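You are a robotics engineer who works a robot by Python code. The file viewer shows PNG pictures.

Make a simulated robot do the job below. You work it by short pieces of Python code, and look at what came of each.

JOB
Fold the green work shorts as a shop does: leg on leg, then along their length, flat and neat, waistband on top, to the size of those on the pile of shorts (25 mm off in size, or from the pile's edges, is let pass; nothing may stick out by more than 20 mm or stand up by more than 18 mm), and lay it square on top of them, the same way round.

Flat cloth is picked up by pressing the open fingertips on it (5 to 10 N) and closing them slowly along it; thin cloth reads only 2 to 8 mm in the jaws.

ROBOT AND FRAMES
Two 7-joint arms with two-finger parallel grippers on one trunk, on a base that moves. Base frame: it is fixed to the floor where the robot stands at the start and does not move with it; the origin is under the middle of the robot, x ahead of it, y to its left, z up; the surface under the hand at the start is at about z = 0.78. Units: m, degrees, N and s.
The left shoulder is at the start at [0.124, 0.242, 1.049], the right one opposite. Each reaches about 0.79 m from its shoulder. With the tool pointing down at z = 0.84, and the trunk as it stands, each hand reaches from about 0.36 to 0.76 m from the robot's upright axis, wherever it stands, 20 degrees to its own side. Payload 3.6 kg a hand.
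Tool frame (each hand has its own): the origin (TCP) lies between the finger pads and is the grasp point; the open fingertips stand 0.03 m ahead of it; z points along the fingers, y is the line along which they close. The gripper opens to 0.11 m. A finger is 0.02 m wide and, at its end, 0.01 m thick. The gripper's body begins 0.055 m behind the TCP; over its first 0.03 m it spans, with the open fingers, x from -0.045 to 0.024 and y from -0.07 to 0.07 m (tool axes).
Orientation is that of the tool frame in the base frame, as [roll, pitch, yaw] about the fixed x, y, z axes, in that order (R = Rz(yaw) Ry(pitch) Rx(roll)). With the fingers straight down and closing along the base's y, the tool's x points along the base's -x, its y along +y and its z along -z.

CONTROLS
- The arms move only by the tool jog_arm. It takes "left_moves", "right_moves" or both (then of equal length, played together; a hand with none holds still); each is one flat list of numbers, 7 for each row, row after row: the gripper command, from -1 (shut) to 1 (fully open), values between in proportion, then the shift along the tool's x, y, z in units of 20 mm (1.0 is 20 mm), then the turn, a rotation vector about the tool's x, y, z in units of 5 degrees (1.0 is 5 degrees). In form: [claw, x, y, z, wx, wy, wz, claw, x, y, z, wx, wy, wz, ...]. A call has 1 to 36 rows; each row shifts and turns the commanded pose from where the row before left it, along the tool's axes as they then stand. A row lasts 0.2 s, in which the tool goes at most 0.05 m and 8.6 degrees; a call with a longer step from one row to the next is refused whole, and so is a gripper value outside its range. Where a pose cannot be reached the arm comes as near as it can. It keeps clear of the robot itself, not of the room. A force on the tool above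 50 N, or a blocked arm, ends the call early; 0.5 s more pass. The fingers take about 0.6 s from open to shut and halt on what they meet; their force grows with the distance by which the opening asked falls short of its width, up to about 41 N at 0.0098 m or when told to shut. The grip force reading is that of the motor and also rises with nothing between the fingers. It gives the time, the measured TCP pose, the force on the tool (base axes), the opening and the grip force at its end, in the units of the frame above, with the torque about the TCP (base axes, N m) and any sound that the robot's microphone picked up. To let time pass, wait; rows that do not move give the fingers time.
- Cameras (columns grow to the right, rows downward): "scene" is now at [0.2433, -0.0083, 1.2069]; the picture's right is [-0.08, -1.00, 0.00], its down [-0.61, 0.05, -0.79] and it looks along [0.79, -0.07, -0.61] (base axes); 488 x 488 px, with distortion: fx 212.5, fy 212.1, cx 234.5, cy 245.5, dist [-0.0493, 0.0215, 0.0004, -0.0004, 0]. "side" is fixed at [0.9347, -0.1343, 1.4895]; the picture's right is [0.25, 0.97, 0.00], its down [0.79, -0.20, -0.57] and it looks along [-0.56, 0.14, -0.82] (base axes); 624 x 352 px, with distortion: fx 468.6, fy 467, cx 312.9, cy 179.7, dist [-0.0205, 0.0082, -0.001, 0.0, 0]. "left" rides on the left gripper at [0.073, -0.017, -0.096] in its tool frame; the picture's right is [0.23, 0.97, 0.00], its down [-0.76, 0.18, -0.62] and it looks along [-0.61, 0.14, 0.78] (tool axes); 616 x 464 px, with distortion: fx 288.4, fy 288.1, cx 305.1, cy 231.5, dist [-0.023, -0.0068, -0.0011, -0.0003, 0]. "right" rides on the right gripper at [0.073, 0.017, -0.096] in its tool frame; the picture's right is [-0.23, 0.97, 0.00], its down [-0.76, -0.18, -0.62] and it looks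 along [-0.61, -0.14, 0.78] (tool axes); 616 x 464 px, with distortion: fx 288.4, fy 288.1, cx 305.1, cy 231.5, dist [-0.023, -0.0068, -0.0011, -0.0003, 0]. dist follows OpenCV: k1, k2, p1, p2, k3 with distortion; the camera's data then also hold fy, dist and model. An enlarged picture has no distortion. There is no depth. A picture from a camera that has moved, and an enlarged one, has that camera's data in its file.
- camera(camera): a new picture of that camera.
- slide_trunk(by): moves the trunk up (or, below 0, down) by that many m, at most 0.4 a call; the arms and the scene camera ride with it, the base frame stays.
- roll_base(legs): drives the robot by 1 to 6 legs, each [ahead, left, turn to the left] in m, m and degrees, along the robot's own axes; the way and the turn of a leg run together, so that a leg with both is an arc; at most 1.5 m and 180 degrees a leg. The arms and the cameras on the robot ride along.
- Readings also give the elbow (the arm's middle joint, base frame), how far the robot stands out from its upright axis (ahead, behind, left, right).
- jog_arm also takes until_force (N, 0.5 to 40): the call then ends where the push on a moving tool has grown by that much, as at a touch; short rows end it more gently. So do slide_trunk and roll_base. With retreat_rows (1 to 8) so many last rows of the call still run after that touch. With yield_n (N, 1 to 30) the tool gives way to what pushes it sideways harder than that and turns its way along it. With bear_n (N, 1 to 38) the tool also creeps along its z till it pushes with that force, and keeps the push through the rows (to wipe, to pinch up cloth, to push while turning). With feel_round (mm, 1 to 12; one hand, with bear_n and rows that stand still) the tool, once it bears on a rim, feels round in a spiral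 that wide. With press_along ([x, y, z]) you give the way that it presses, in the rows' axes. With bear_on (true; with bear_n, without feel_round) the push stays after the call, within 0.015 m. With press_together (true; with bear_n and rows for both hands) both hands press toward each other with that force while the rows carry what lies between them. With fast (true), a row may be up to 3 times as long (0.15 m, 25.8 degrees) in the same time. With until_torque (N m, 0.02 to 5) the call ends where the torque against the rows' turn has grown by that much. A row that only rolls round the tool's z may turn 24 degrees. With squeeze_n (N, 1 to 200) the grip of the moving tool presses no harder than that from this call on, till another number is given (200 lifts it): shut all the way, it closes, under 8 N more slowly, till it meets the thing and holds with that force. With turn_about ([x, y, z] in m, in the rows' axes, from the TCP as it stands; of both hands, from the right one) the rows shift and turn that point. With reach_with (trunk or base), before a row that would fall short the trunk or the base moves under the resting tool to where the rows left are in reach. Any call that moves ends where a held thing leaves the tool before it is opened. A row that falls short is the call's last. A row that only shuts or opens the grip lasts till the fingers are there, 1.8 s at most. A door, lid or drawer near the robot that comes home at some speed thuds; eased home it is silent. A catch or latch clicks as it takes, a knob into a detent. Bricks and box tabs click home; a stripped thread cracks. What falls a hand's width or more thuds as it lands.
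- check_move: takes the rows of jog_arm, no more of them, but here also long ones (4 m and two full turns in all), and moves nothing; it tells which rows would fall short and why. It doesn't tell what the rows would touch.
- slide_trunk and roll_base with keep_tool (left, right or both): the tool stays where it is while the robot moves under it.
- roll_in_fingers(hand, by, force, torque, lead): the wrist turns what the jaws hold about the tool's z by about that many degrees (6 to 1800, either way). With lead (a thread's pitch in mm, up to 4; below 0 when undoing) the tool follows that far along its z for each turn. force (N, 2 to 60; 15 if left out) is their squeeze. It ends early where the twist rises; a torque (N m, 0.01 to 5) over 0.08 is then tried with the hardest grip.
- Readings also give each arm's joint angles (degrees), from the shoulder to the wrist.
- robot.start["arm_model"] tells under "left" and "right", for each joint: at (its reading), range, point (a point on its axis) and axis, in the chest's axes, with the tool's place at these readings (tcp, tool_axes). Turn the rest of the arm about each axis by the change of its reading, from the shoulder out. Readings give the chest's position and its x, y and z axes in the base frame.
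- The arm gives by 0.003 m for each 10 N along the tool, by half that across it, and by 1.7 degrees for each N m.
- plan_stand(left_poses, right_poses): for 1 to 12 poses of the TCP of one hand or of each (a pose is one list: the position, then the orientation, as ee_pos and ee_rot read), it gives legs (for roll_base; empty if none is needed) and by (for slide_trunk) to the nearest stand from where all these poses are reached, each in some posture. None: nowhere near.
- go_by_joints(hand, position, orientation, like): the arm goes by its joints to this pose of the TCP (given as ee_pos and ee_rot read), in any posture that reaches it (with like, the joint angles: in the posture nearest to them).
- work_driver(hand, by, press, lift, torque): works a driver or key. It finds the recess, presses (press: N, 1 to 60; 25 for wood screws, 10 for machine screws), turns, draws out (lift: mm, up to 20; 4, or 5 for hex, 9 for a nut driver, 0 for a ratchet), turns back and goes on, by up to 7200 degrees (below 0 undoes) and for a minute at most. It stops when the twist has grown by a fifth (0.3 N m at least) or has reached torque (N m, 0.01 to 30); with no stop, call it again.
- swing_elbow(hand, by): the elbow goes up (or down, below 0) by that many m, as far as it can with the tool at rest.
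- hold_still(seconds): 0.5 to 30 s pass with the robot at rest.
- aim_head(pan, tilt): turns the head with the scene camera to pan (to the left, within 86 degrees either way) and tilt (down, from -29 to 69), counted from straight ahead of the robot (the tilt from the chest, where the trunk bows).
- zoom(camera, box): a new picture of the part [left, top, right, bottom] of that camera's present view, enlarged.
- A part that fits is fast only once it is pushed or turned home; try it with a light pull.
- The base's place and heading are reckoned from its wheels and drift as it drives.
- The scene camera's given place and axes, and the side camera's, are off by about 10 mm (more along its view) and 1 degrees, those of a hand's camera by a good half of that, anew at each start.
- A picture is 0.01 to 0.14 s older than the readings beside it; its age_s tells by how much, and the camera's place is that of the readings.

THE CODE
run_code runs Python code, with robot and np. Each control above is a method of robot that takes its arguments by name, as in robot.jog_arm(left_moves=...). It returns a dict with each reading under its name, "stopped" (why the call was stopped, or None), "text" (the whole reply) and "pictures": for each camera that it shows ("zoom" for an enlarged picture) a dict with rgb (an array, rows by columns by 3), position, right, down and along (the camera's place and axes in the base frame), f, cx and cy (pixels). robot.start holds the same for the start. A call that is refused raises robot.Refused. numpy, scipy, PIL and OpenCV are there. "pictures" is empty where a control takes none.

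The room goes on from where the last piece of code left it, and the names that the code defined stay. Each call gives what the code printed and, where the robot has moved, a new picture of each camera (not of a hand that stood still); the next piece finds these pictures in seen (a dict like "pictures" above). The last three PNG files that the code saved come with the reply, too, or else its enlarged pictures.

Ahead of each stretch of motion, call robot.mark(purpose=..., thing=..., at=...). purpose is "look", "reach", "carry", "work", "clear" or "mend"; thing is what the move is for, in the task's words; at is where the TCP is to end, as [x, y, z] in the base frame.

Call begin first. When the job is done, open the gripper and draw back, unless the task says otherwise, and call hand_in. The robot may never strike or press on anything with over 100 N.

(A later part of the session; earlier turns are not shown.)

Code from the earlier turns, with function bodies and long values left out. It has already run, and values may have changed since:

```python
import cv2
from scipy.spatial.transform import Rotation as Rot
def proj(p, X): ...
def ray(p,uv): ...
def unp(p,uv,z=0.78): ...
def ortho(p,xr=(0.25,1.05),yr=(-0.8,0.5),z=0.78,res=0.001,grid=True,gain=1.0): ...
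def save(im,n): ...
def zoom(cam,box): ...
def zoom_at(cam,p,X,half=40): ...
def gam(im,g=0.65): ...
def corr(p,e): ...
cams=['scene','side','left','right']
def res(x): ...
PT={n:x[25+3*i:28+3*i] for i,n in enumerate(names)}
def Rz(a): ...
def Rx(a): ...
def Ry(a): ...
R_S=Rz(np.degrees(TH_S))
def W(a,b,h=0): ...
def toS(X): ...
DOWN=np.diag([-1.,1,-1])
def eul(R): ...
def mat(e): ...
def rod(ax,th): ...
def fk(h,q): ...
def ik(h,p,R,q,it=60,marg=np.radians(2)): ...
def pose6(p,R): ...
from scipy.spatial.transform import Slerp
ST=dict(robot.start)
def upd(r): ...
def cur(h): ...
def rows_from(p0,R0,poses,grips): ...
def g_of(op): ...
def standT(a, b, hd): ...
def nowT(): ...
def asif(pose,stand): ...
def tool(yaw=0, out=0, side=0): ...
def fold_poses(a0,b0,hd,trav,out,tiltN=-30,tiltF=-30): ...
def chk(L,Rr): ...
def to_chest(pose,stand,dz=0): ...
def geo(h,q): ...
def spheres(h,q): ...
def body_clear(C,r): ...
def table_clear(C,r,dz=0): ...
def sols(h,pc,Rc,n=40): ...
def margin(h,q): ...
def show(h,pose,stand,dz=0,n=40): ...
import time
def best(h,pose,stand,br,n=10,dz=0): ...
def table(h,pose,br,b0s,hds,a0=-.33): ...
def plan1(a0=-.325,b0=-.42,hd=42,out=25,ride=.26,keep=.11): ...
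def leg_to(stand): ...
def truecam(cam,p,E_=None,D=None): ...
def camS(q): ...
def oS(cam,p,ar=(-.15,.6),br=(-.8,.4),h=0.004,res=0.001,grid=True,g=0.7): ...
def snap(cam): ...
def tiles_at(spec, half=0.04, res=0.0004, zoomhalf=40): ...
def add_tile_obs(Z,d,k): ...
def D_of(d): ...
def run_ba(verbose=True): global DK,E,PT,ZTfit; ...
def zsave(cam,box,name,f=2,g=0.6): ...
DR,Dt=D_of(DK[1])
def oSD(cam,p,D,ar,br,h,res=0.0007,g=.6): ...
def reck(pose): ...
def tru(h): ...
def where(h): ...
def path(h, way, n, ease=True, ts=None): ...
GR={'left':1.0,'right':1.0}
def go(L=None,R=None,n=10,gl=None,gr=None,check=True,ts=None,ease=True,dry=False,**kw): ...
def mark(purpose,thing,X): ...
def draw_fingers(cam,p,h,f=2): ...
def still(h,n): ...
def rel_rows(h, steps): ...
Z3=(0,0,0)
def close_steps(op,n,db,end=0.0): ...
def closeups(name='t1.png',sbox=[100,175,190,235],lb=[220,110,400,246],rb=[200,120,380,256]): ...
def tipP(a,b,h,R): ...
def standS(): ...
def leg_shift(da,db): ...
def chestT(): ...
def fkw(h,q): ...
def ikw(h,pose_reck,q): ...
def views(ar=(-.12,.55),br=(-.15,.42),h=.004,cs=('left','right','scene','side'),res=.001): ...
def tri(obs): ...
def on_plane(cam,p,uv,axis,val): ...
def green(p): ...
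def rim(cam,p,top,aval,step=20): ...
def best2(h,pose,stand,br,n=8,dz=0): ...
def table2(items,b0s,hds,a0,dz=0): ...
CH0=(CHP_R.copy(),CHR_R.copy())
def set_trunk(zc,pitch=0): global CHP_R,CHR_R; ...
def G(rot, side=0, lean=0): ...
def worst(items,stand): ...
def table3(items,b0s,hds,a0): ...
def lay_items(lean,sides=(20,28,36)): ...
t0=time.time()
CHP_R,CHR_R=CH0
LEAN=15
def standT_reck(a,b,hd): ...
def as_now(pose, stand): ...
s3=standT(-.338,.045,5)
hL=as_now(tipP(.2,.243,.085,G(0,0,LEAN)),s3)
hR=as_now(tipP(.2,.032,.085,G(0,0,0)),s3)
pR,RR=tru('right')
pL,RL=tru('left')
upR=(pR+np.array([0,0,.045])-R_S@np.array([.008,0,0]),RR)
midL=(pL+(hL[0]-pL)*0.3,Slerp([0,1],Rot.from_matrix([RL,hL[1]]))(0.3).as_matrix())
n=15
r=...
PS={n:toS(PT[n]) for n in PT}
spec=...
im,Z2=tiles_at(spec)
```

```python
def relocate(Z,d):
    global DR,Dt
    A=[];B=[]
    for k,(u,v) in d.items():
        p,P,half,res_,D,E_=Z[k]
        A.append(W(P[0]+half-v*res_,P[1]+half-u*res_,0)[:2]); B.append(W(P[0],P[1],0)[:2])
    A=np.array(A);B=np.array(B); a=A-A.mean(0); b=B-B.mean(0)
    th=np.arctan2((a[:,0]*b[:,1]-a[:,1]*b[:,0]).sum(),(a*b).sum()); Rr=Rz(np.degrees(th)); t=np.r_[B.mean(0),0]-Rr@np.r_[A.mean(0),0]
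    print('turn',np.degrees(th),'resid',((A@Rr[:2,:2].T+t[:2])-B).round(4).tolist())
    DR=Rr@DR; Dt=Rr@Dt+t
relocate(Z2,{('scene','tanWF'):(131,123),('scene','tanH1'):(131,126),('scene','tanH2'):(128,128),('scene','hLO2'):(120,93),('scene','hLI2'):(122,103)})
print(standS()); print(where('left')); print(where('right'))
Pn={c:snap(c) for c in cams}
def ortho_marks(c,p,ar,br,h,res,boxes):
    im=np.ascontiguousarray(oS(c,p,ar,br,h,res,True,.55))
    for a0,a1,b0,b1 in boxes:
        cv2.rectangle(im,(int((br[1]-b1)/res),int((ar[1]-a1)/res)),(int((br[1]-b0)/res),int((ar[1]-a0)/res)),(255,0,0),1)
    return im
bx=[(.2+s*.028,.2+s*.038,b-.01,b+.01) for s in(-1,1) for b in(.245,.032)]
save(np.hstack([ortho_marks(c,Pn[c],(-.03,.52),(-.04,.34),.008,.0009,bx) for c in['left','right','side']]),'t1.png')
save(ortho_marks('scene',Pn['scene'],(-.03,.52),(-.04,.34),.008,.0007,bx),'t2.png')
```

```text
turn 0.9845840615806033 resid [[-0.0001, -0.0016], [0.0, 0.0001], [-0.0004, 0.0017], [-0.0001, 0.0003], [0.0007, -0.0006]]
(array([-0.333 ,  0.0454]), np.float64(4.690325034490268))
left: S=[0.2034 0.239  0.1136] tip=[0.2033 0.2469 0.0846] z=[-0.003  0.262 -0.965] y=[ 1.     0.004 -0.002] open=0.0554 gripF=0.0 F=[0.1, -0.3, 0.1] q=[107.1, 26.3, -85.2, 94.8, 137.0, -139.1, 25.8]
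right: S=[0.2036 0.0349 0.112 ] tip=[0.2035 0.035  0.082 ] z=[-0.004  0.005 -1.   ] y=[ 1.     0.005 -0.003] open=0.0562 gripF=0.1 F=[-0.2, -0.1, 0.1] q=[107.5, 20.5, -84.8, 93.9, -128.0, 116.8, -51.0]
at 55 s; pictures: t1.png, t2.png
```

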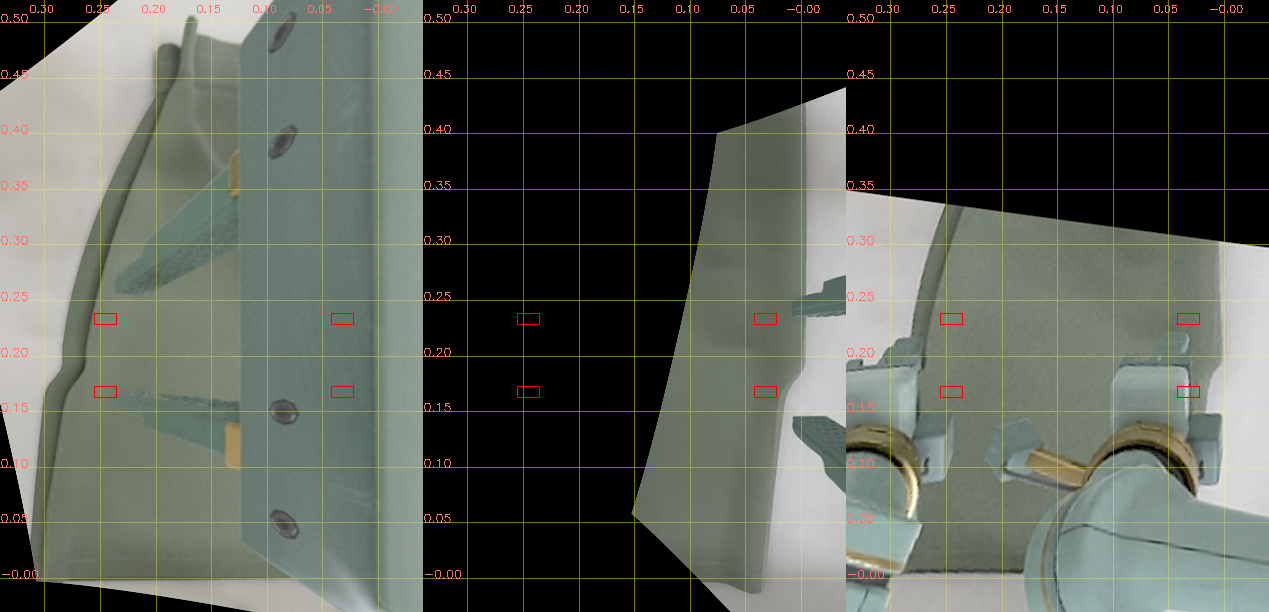

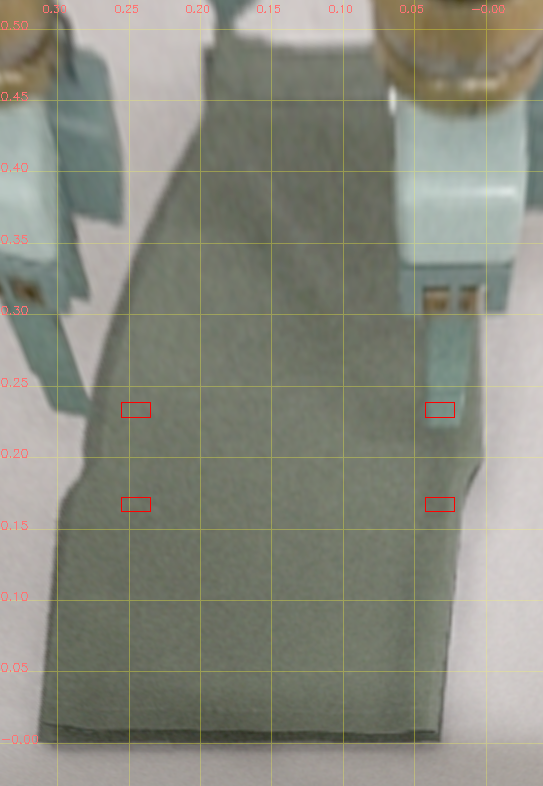

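```python
r=go(L=[tipP(.202,.248,.019,G(0,0,LEAN))],R=[tipP(.202,.033,.017,G(0,0,0))],n=6)
r=upd(robot.jog_arm(left_moves=still('left',8),right_moves=still('right',8),bear_n=8))
for h in['left','right']: print(where(h),r[h+'_wrist_torque'])
closeups(sbox=[300,200,540,335],lb=[180,90,440,286],rb=[170,90,430,286])
```

```text
stopped: None t 57.0
left: S=[0.2021 0.2402 0.0477] tip=[0.202  0.248  0.0187] z=[-0.005  0.262 -0.965] y=[ 1.     0.006 -0.003] open=0.0554 gripF=0.0 F=[0.2, -0.1, 0.1] q=[97.3, 26.3, -83.9, 94.9, 124.8, -134.7, 22.3]
right: S=[0.202  0.0335 0.047 ] tip=[0.2019 0.0336 0.017 ] z=[-0.004  0.005 -1.   ] y=[ 1.     0.003 -0.003] open=0.0562 gripF=0.0 F=[0.4, 0.1, -0.3] q=[100.4, 21.1, -87.4, 94.7, -131.5, 110.2, -47.5]
["left joints allow a turn about the tool's z of: [210.0, -190.0]", "right joints allow a turn about the tool's z of: [240.0, -130.0]"]
left: S=[0.2022 0.2432 0.0361] tip=[0.2022 0.251  0.0071] z=[ 0.     0.261 -0.965] y=[1.    0.005 0.002] open=0.0554 gripF=0.1 F=[-1.7, -0.8, 8.8] q=[95.2, 26.8, -83.3, 94.8, 121.9, -133.6, 20.8] [-0.04, 0.04, 0.01]
right: S=[0.2019 0.0339 0.0408] tip=[0.202  0.0339 0.0108] z=[ 0.003  0.    -1.   ] y=[1.    0.002 0.003] open=0.0562 gripF=0.1 F=[1.4, -1.5, 7.6] q=[99.9, 20.7, -87.9, 94.3, -132.1, 109.7, -47.1] [0.05, 0.02, -0.04]
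at 59 s; pictures: scene, right, left, side, t1.png
```

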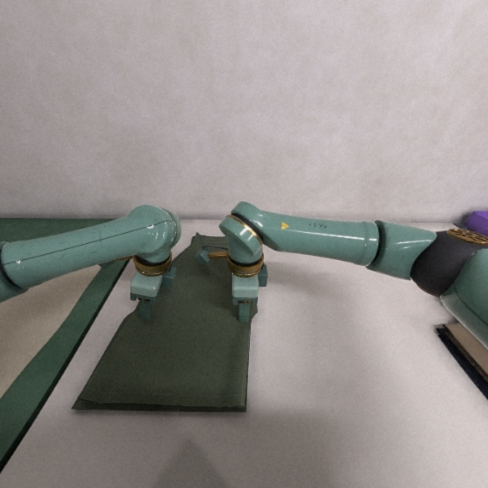

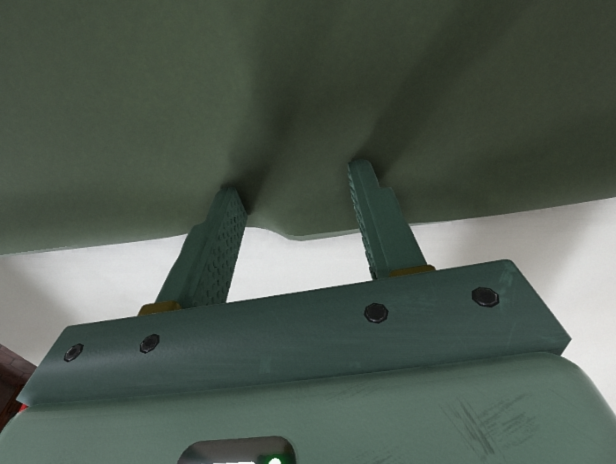

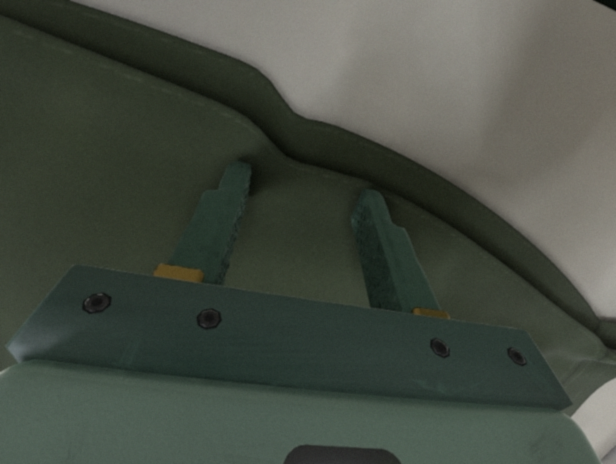

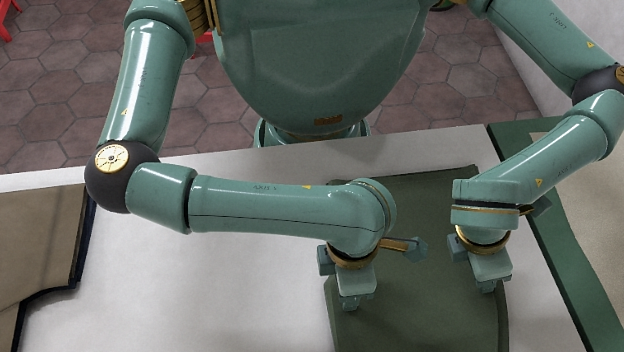

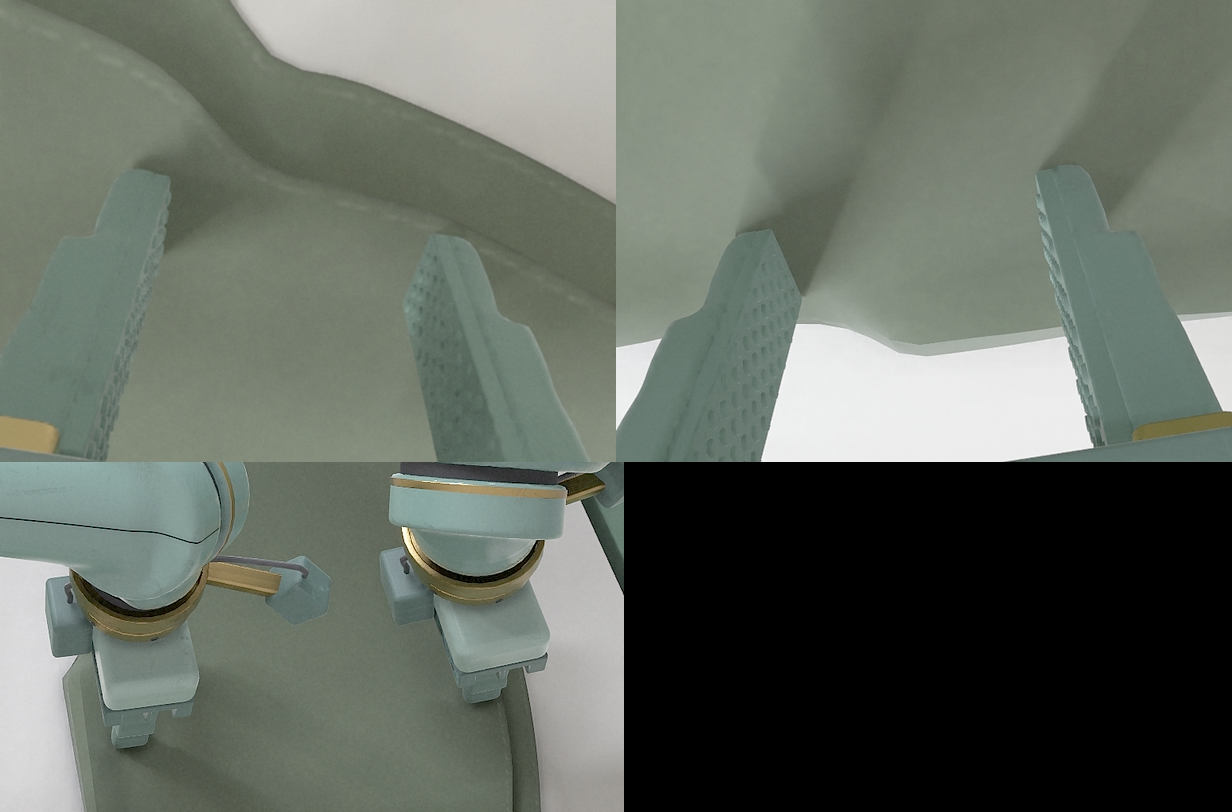

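```python
cl=close_steps(.056,12,(0,0,0))+[(-1,Z3,Z3)]*2
r=upd(robot.jog_arm(left_moves=rel_rows('left',cl),right_moves=rel_rows('right',cl),bear_n=8)); GR.update(left=-1,right=-1); print(r['stopped'])
for h in['left','right']: print(where(h),r[h+'_wrist_torque'])
closeups(sbox=[300,200,540,335],lb=[200,70,420,236],rb=[180,90,400,256])
pz=zsave('scene',[60,220,280,440],'z0.png')
```

```text
None
left: S=[0.2015 0.2438 0.0369] tip=[0.2014 0.2516 0.0079] z=[-0.001  0.259 -0.966] y=[ 1.     0.005 -0.   ] open=0.0086 gripF=13.4 F=[-1.3, -1.1, 7.6] q=[95.5, 27.0, -83.5, 94.9, 122.1, -133.3, 20.7] [-0.06, 0.06, 0.02]
right: S=[0.2017 0.0338 0.0409] tip=[0.202  0.034  0.0109] z=[ 0.007  0.007 -1.   ] y=[1.    0.003 0.007] open=0.0113 gripF=38.7 F=[-0.5, -0.6, 8.5] q=[99.9, 21.0, -87.9, 94.7, -131.9, 109.0, -46.7] [0.05, -0.01, -0.01]
at 70 s; pictures: scene, right, left, side, t1.png, z0.png
```

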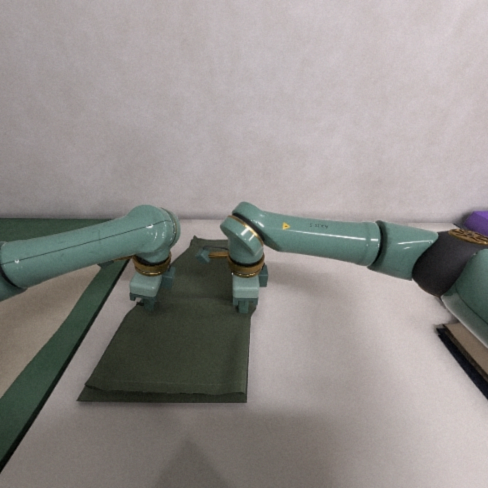

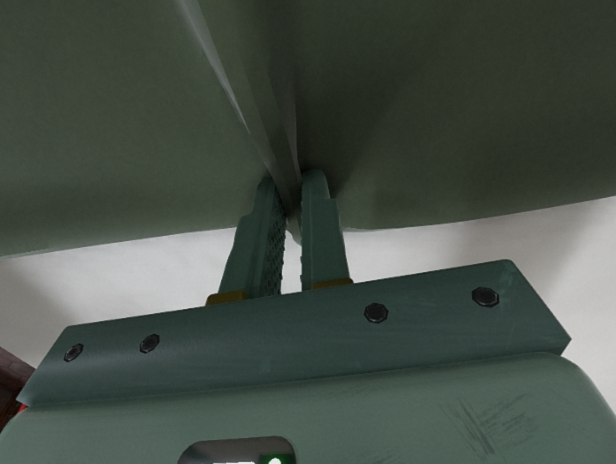

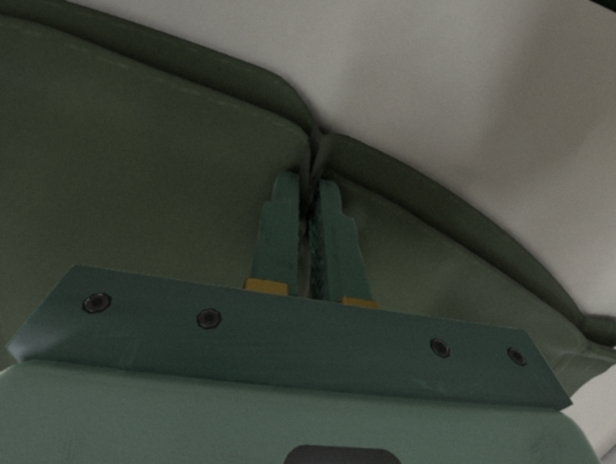

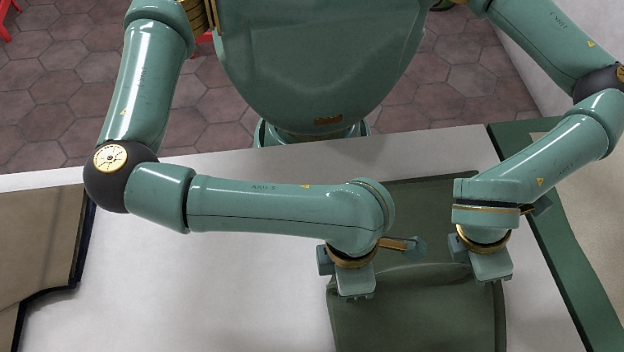

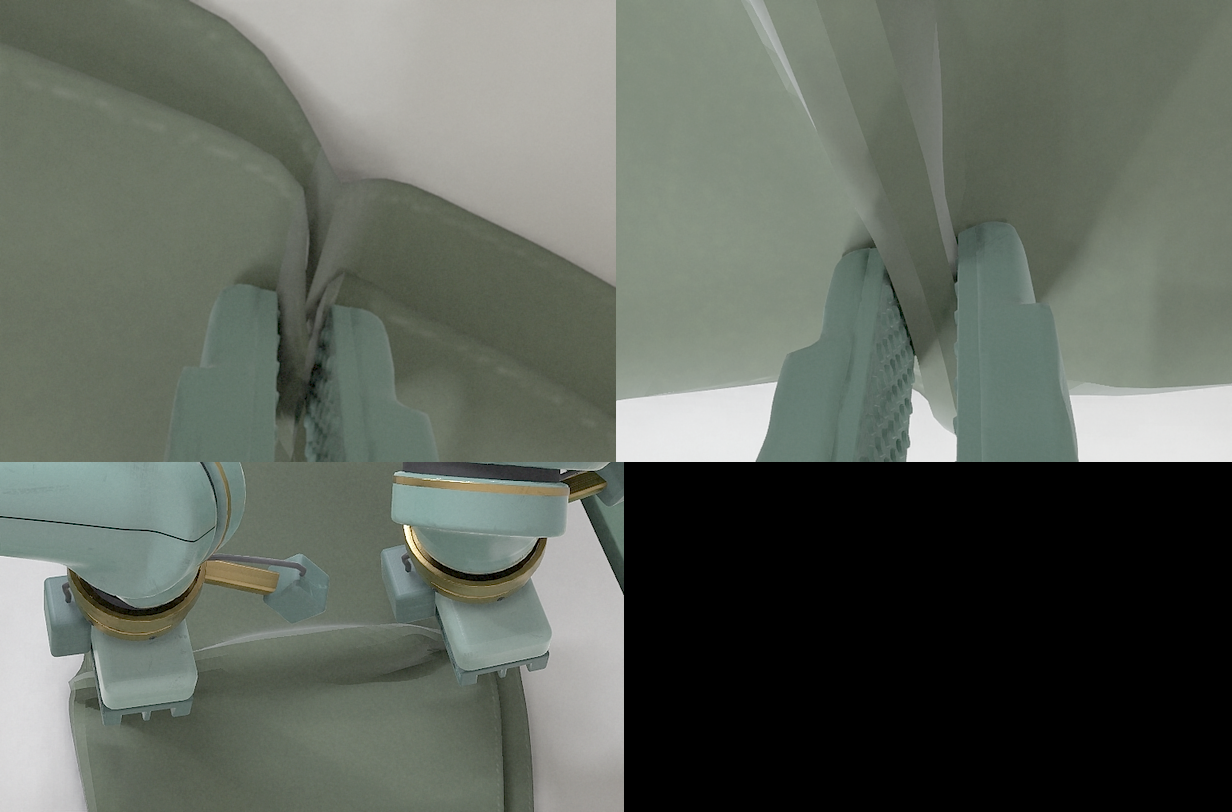

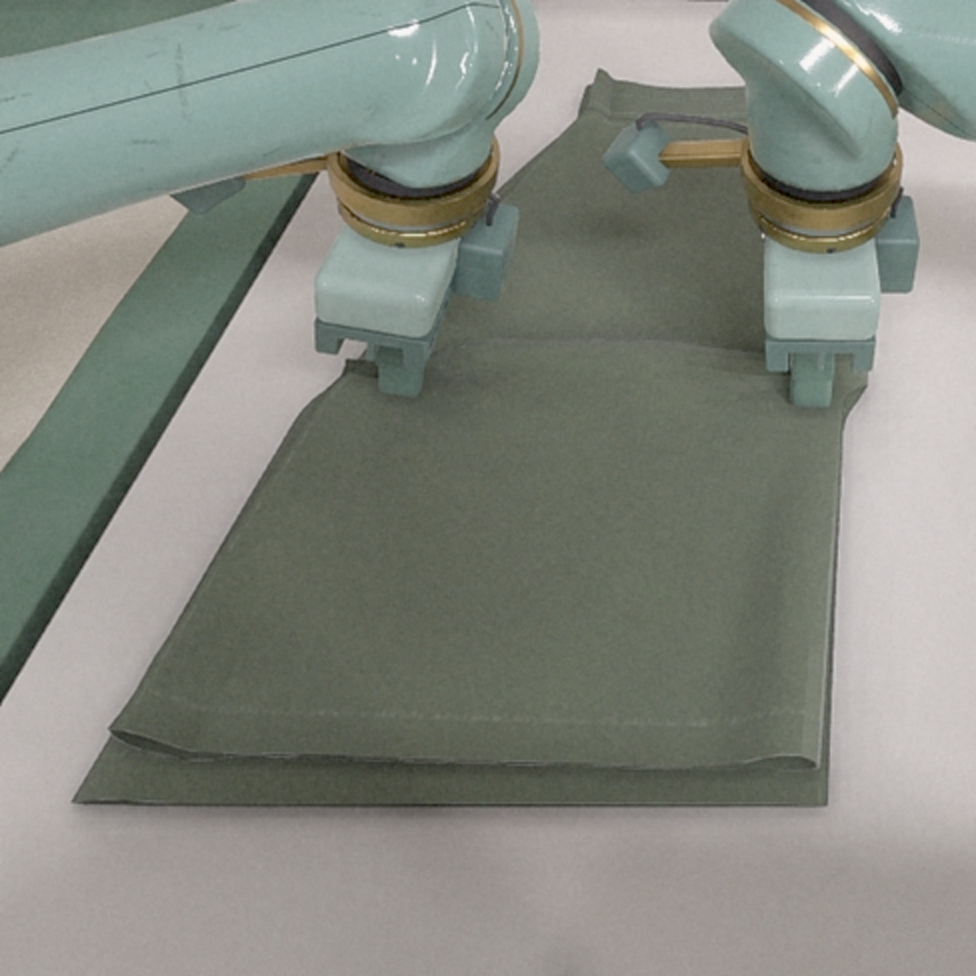

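```python
Pn={c:snap(c) for c in ['scene','left','side']}
save(np.hstack([oS(c,Pn[c],(-.03,.52),(-.04,.34),.004,.0009,True,.55) for c in['scene','left','side']]),'t2.png')
mark('work','fold the green shorts along their length by lifting them at the fold line',W(.2,.245,.33))
r=go(L=[tipP(.2015,.252,.065,G(0,0,LEAN))],R=[tipP(.202,.033,.068,G(0,0,0))],n=7)
closeups(sbox=[300,170,560,316],lb=[170,30,450,241],rb=[160,70,420,266])
pz=zsave('scene',[60,200,280,420],'z0.png')
```

```text
stopped: None t 72.0
left: S=[0.2023 0.2444 0.0898] tip=[0.2022 0.2522 0.0608] z=[-0.003  0.259 -0.966] y=[ 1.    -0.003 -0.003] open=0.0082 gripF=12.7 F=[0.1, -0.9, -0.9] q=[104.4, 27.5, -85.8, 95.8, 132.0, -135.6, 22.7]
right: S=[0.2019 0.0326 0.0934] tip=[0.2016 0.0324 0.0634] z=[-0.009 -0.005 -1.   ] y=[ 1.    -0.002 -0.009] open=0.0113 gripF=37.6 F=[0.0, 0.5, -0.7] q=[106.5, 20.9, -86.9, 94.6, -127.6, 114.3, -49.0]
["left joints allow a turn about the tool's z of: [210.0, -190.0]", "right joints allow a turn about the tool's z of: [240.0, -130.0]"]
at 72 s; pictures: scene, right, left, side, t2.png, t1.png, z0.png
```

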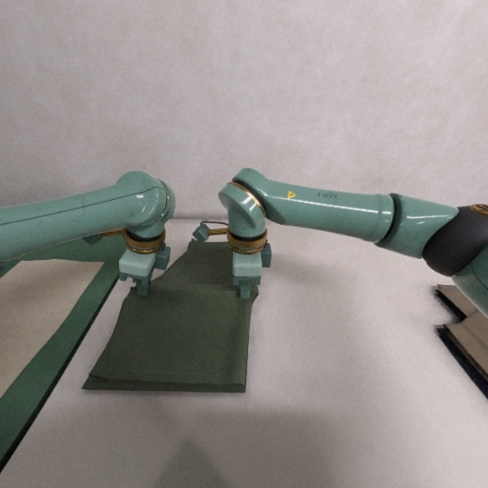

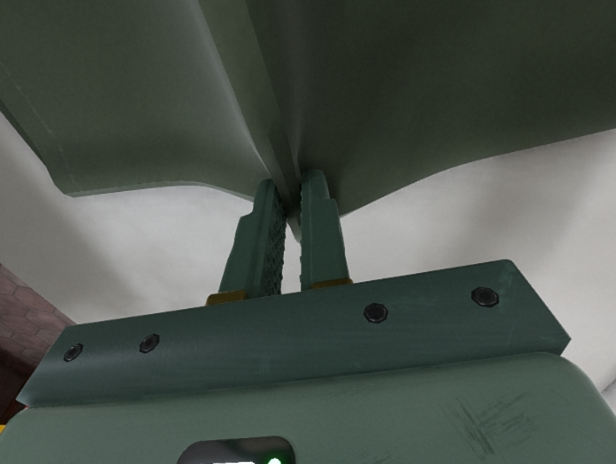

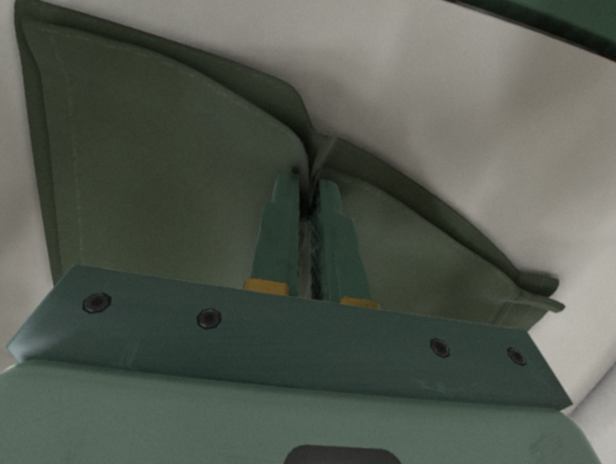

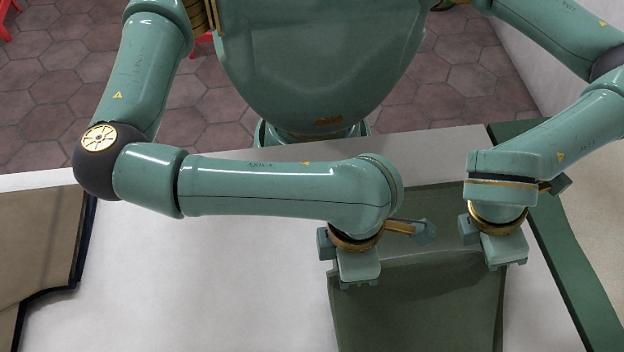

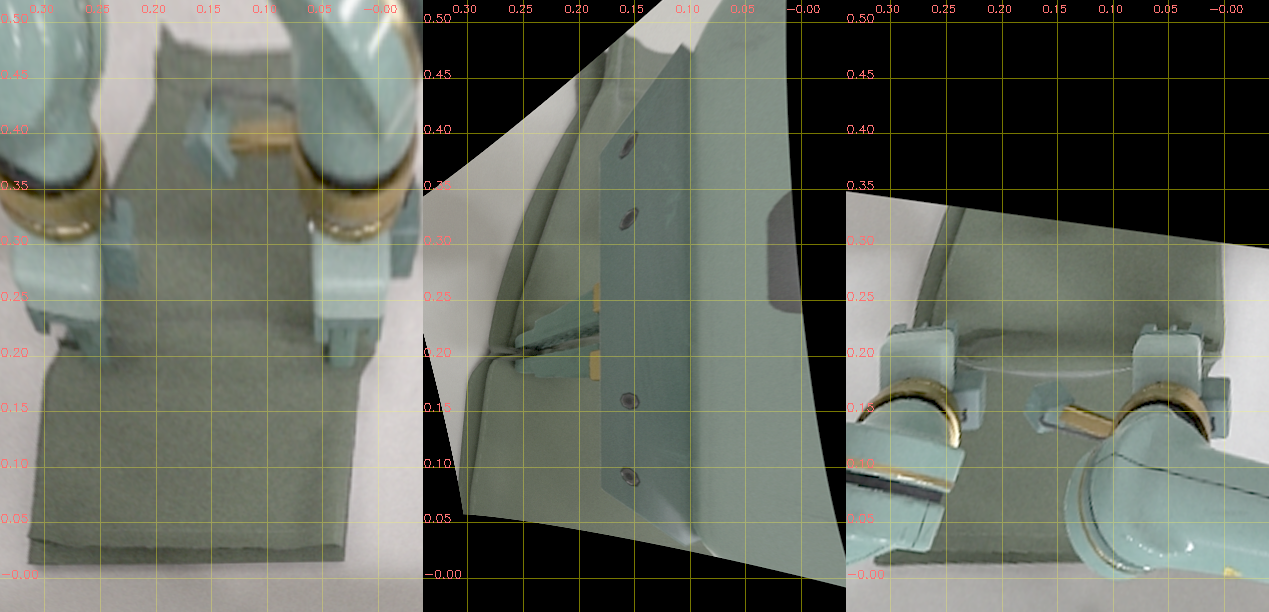

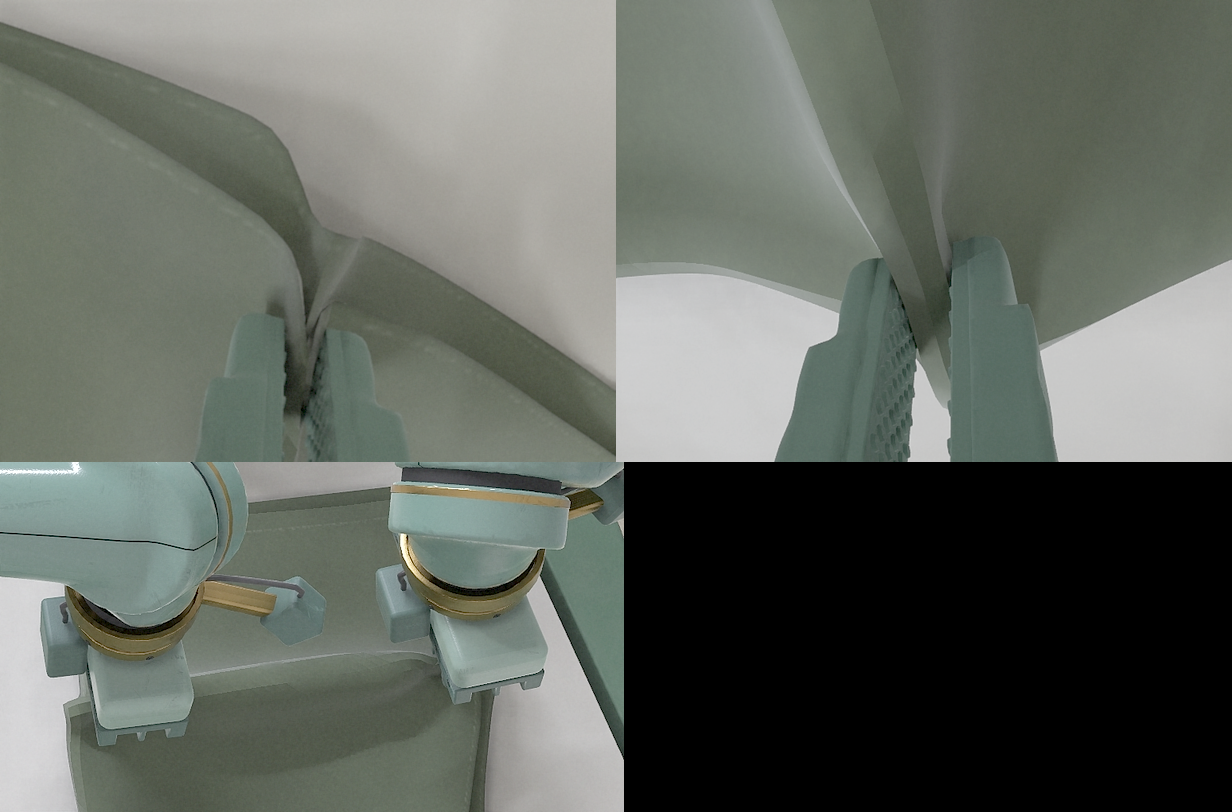

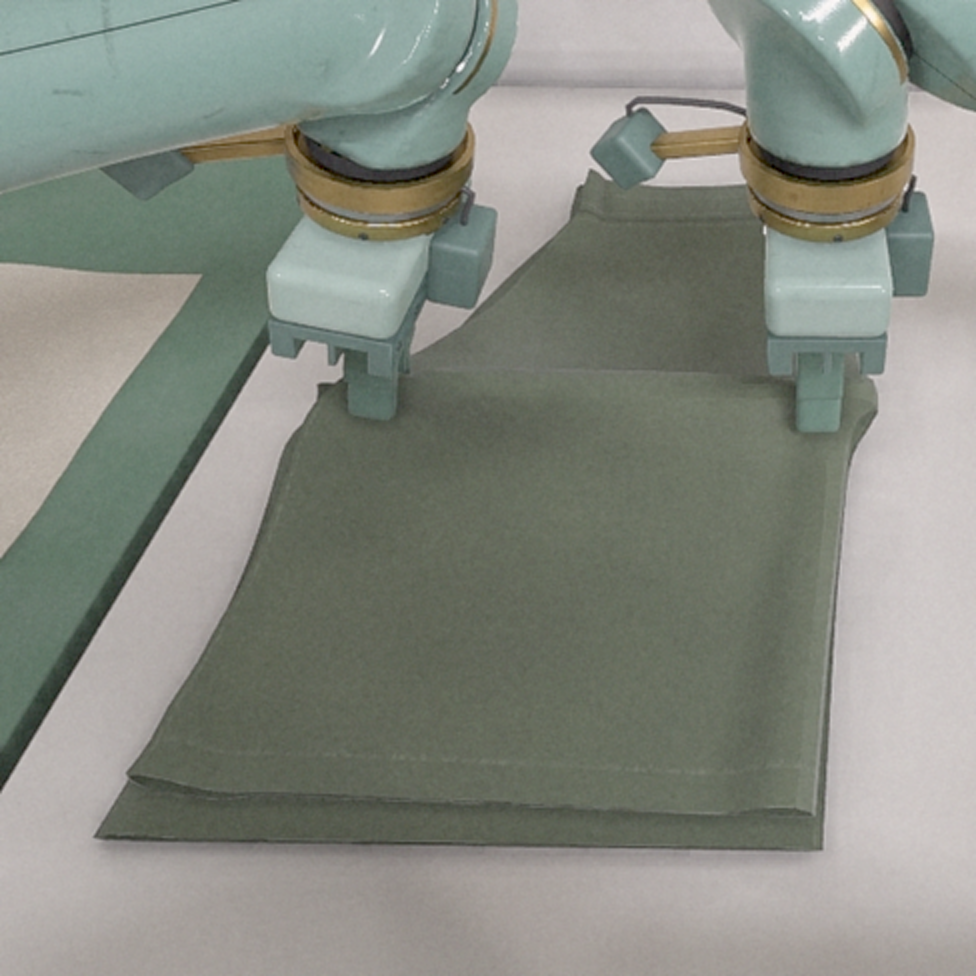

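```python
r=upd(robot.slide_trunk(by=0.13)); print(r['text']); print(standS())
for h in['left','right']: print(where(h))
closeups(sbox=[300,130,560,330],lb=[120,10,500,296],rb=[120,30,460,286])
```

```text
t: 74.2
left_ee_pos: [0.6785, 0.1968, 0.9969]
left_ee_rot: [179.9, -14.9, 83.8]
left_force: [0.1, -1.1, -1.2]
left_wrist_torque: [-0.03, 0.0, 0.01]
left_opening: 0.0082
left_gripper_force: 13.2
left_joint angles: [104.9, 22.1, -99.5, 81.4, 127.5, -117.8, 3.0]
left_elbow: [0.5011, 0.3808, 1.2091]
right_ee_pos: [0.6555, -0.0138, 1.0011]
right_ee_rot: [-179.9, 0.1, 83.7]
right_force: [0.7, 1.0, -0.5]
right_wrist_torque: [0.05, 0.05, 0.0]
right_opening: 0.0113
right_gripper_force: 37.4
right_joint angles: [108.1, 16.0, -102.1, 80.8, -109.7, 99.0, -52.1]
right_elbow: [0.494, -0.2529, 1.2258]
trunk travel left (down, up): [-0.297, 0.466]
robot x, y, heading: [0.124, 0.0555, -1.3]
stands out: [0.61, 0.3, 0.4, 0.37]
chest position: [0.1779, 0.0542, 1.1838]
chest axes: [[0.9883, -0.0193, -0.1516], [0.0196, 0.9998, -0.0001], [0.1516, -0.0029, 0.9884]]
head pan, tilt: [-4.8, 37.9]
(array([-0.333 ,  0.0452]), np.float64(4.790325034490269))
left: S=[0.2034 0.2445 0.2179] tip=[0.2035 0.2522 0.1889] z=[ 0.002  0.257 -0.966] y=[ 1.    -0.002  0.002] open=0.0082 gripF=13.2 F=[0.1, -1.1, -1.2] q=[104.9, 22.1, -99.5, 81.4, 127.5, -117.8, 3.0]
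right: S=[0.2029 0.0327 0.2221] tip=[0.2028 0.0326 0.1921] z=[-0.002 -0.002 -1.   ] y=[ 1.    -0.004 -0.002] open=0.0113 gripF=37.4 F=[0.7, 1.0, -0.5] q=[108.1, 16.0, -102.1, 80.8, -109.7, 99.0, -52.1]
at 75 s; pictures: scene, right, left, side, t1.png
```

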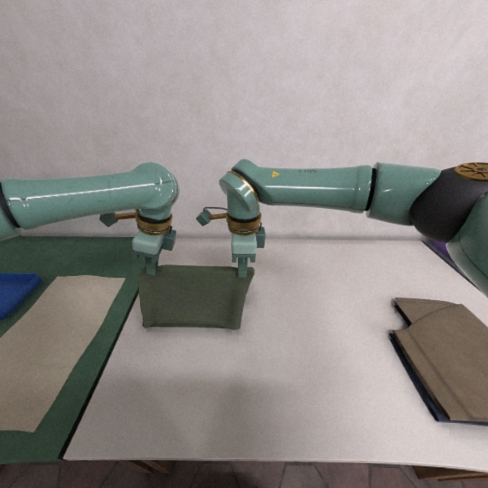

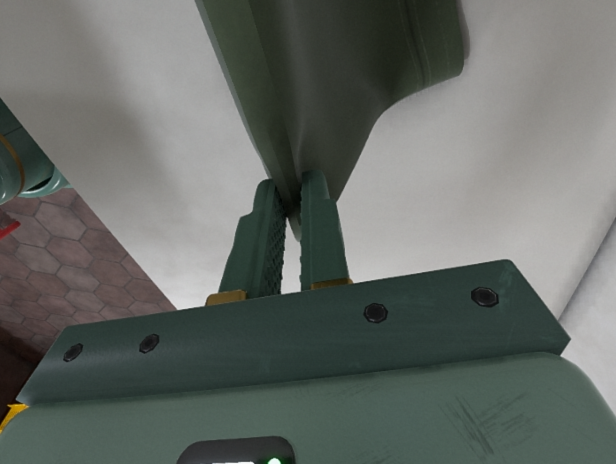

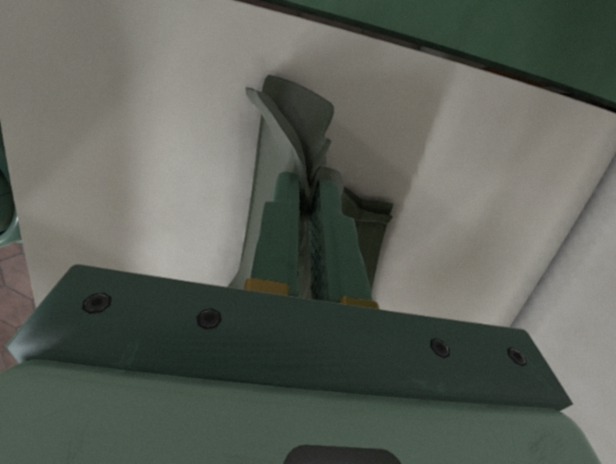

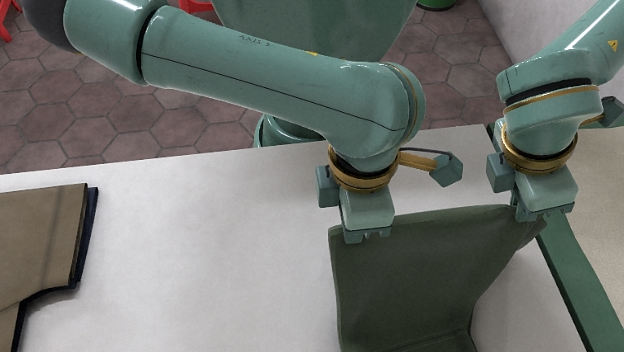

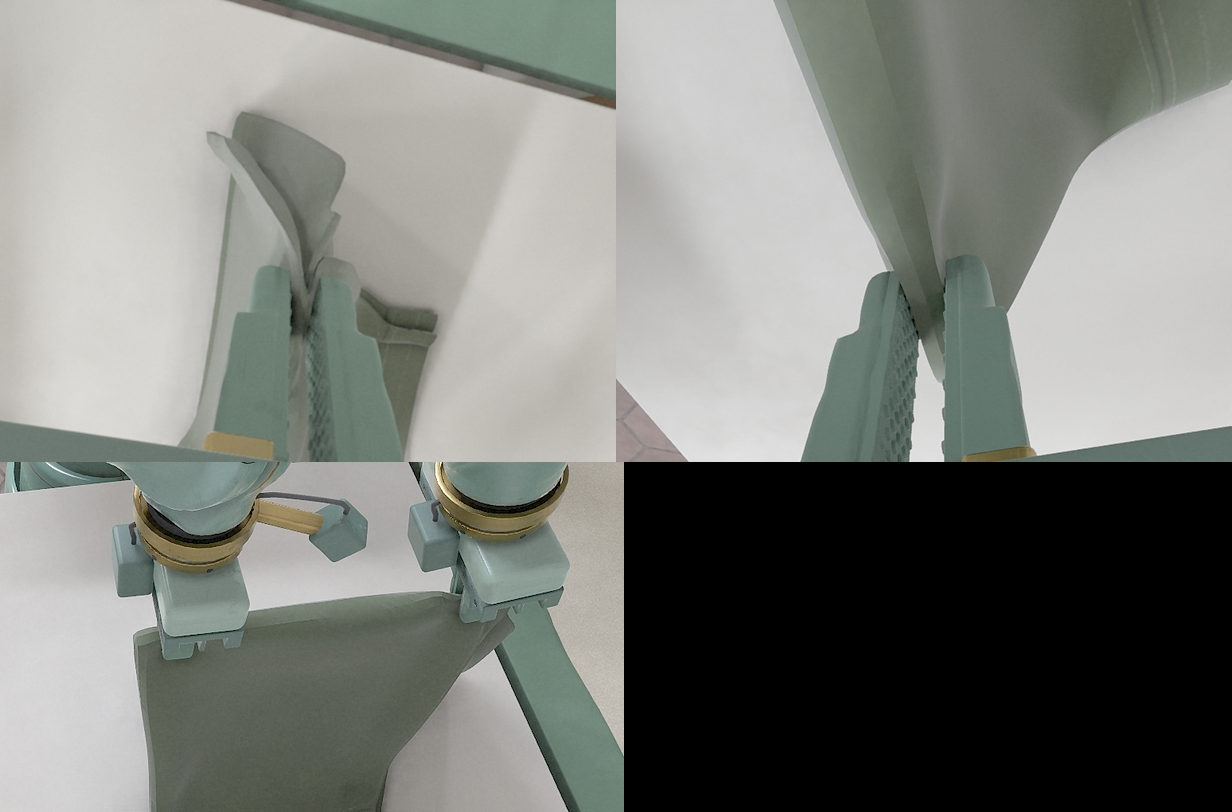

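```python
mark('look','pile of shorts',W(.2,.245,.22))
r=upd(robot.aim_head(pan=-45,tilt=42)); print(r['stopped'],ST['head pan, tilt'])
pP=snap('scene')
save(oS('scene',pP,(-.15,.62),(-1.15,-.3),.022,.001,True,.6),'t1.png')
q=truecam('scene',pP); uv,_=proj(q,W(.11,-.55,.02)); print(uv)
pPz=zsave('scene',[uv[0]-90,uv[1]-90,uv[0]+90,uv[1]+90],'z0.png')
```

```text
None [-45.1, 42.0]
[293.9908 248.5258]
at 77 s; pictures: scene, side, t1.png, z0.png
```

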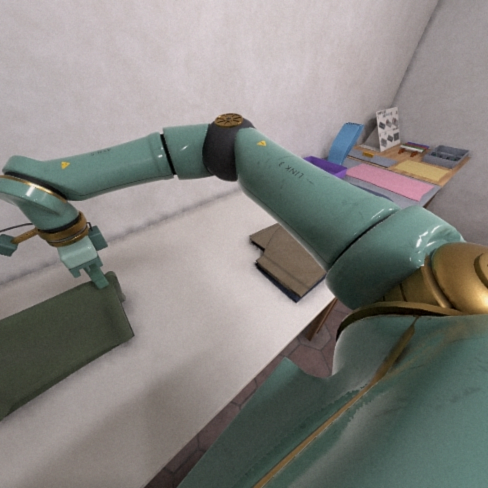

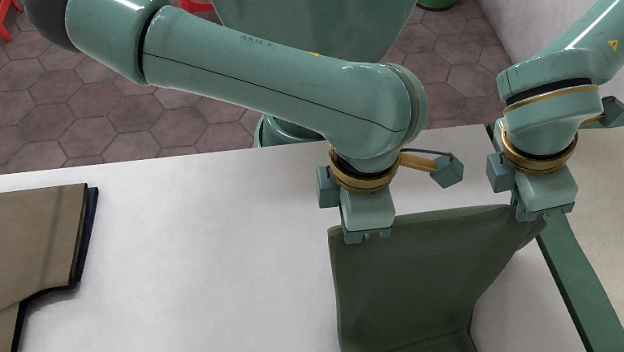

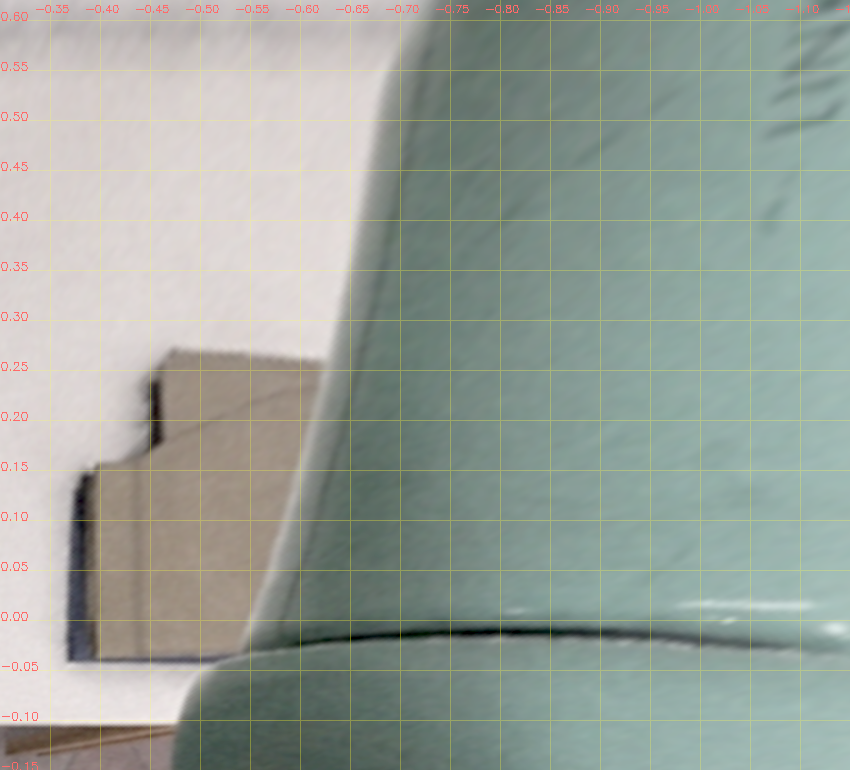

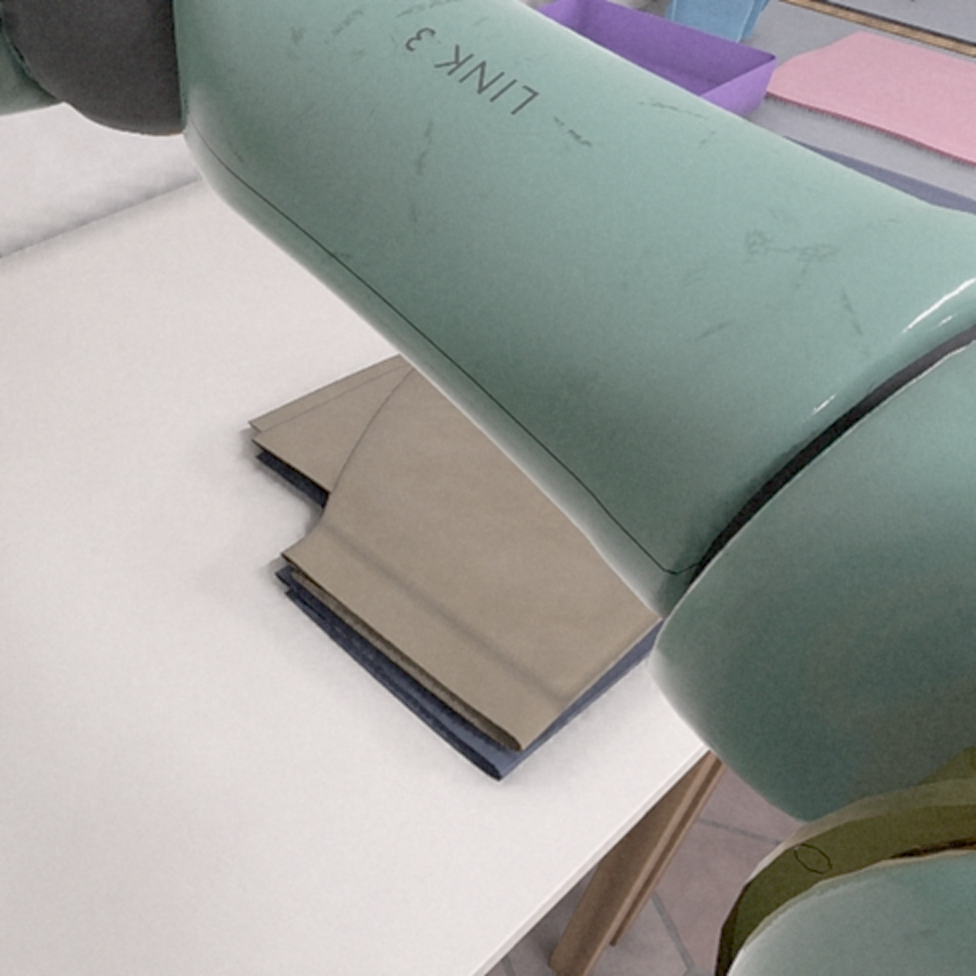

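```python
def trunk_now():
    global CHP_R,CHR_R
    P0,R0=nowT(); Pc,Rc=chestT(); CHP_R=R0.T@(Pc-P0); CHR_R=R0.T@Rc
trunk_now(); print(CHP_R,eul(CHR_R))
BF=-.10; AN=-.005; AF=.214
def pair(b,h,sd,an=AN,af=AF,lean=LEAN): return [('left',tipP(af,b,h,G(-90,sd,lean))),('right',tipP(an,b,h,G(-90,sd,0)))]
print('step1'); table3(pair(BF+.02,.02,32)+pair(BF+.11,.16,20)+pair(BF+.22,.28,8),[.25,.2,.15,.1,.05,0],[-15,-25,-35,-45],-.335)
print('hem pinch'); table3(pair(BF+.18,.01,0,.015,.25)+pair(BF+.12,.12,10,.015,.25),[.3,.25,.2,.15,.1,.05,0],[-15,-25,-35,-45],-.335)
print('hem lay'); table3(pair(BF-.18,.02,30,.015,.25)+pair(BF-.11,.12,10,.015,.25),[0,-.05,-.1,-.15,-.2,-.25],[-15,-25,-35,-45],-.335)
print('re-pinch+lift'); table3(pair(BF-.02,.01,0)+pair(BF-.02,.29,5),[.1,.05,0,-.05,-.1,-.15,-.2],[-15,-25,-35,-45],-.335)
```

```text
[0.053  0.     1.1842] [-0.0045  8.6653  0.1758]
step1
   hd\b0      0.25      0.20      0.15      0.10      0.05      0.00
     -15    ./ 19     ./ 18     ./ 18     ./ 20     ./ 14     9/  4 
     -25    ./ 29     ./ 28     ./ 21     ./ 12    15/  3    24/  . 
     -35    ./ 27     ./ 19     ./ 11    21/  2    19/  .    16/  . 
     -45    ./ 15     ./  8    21/  .    15/  .    11/  .     9/  . 
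hem pinch
   hd\b0      0.30      0.25      0.20      0.15      0.10      0.05      0.00
     -15    ./ 25     ./ 23     7/ 24    21/ 26    29/ 19    37/ 11    42/  2 
     -25    ./ 35    15/ 31    27/ 24    35/ 17    41/  9    45/  0    41/  . 
     -35   19/ 27    32/ 21    39/ 14    45/  6    40/ -3    35/  .    31/  . 
     -45   38/ 16    43/ 10    44/  3    37/  .    31/  .    28/  .    22/  . 
hem lay
   hd\b0      0.00     -0.05     -0.10     -0.15     -0.20     -0.25
     -15    ./ 23     ./ 24     ./ 27     ./ 31     4/ 27    19/ 19 
     -25    ./ 34     ./ 35     ./ 31    11/ 25    25/ 17    33/  9 
     -35    ./ 33     ./ 28    15/ 22    31/ 15    35/  6    29/  . 
     -45    ./ 23    17/ 17    36/ 11    32/  3    25/  .    21/  . 
re-pinch+lift
   hd\b0      0.10      0.05      0.00     -0.05     -0.10     -0.15     -0.20
     -15    3/ 21    17/ 23    26/ 26    33/ 27    35/ 19    35/ 11    36/  2 
     -25   22/ 27    31/ 32    34/ 25    33/ 18    34/ 10    32/  1    27/  . 
     -35   33/ 28    31/ 23    31/ 16    32/  7    28/ -0    22/  .    18/  . 
     -45   30/ 18    29/ 12    28/  5    25/ -3    19/  .    14/  .    11/  .
at 77 s; pictures: none, as the robot has not moved
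```

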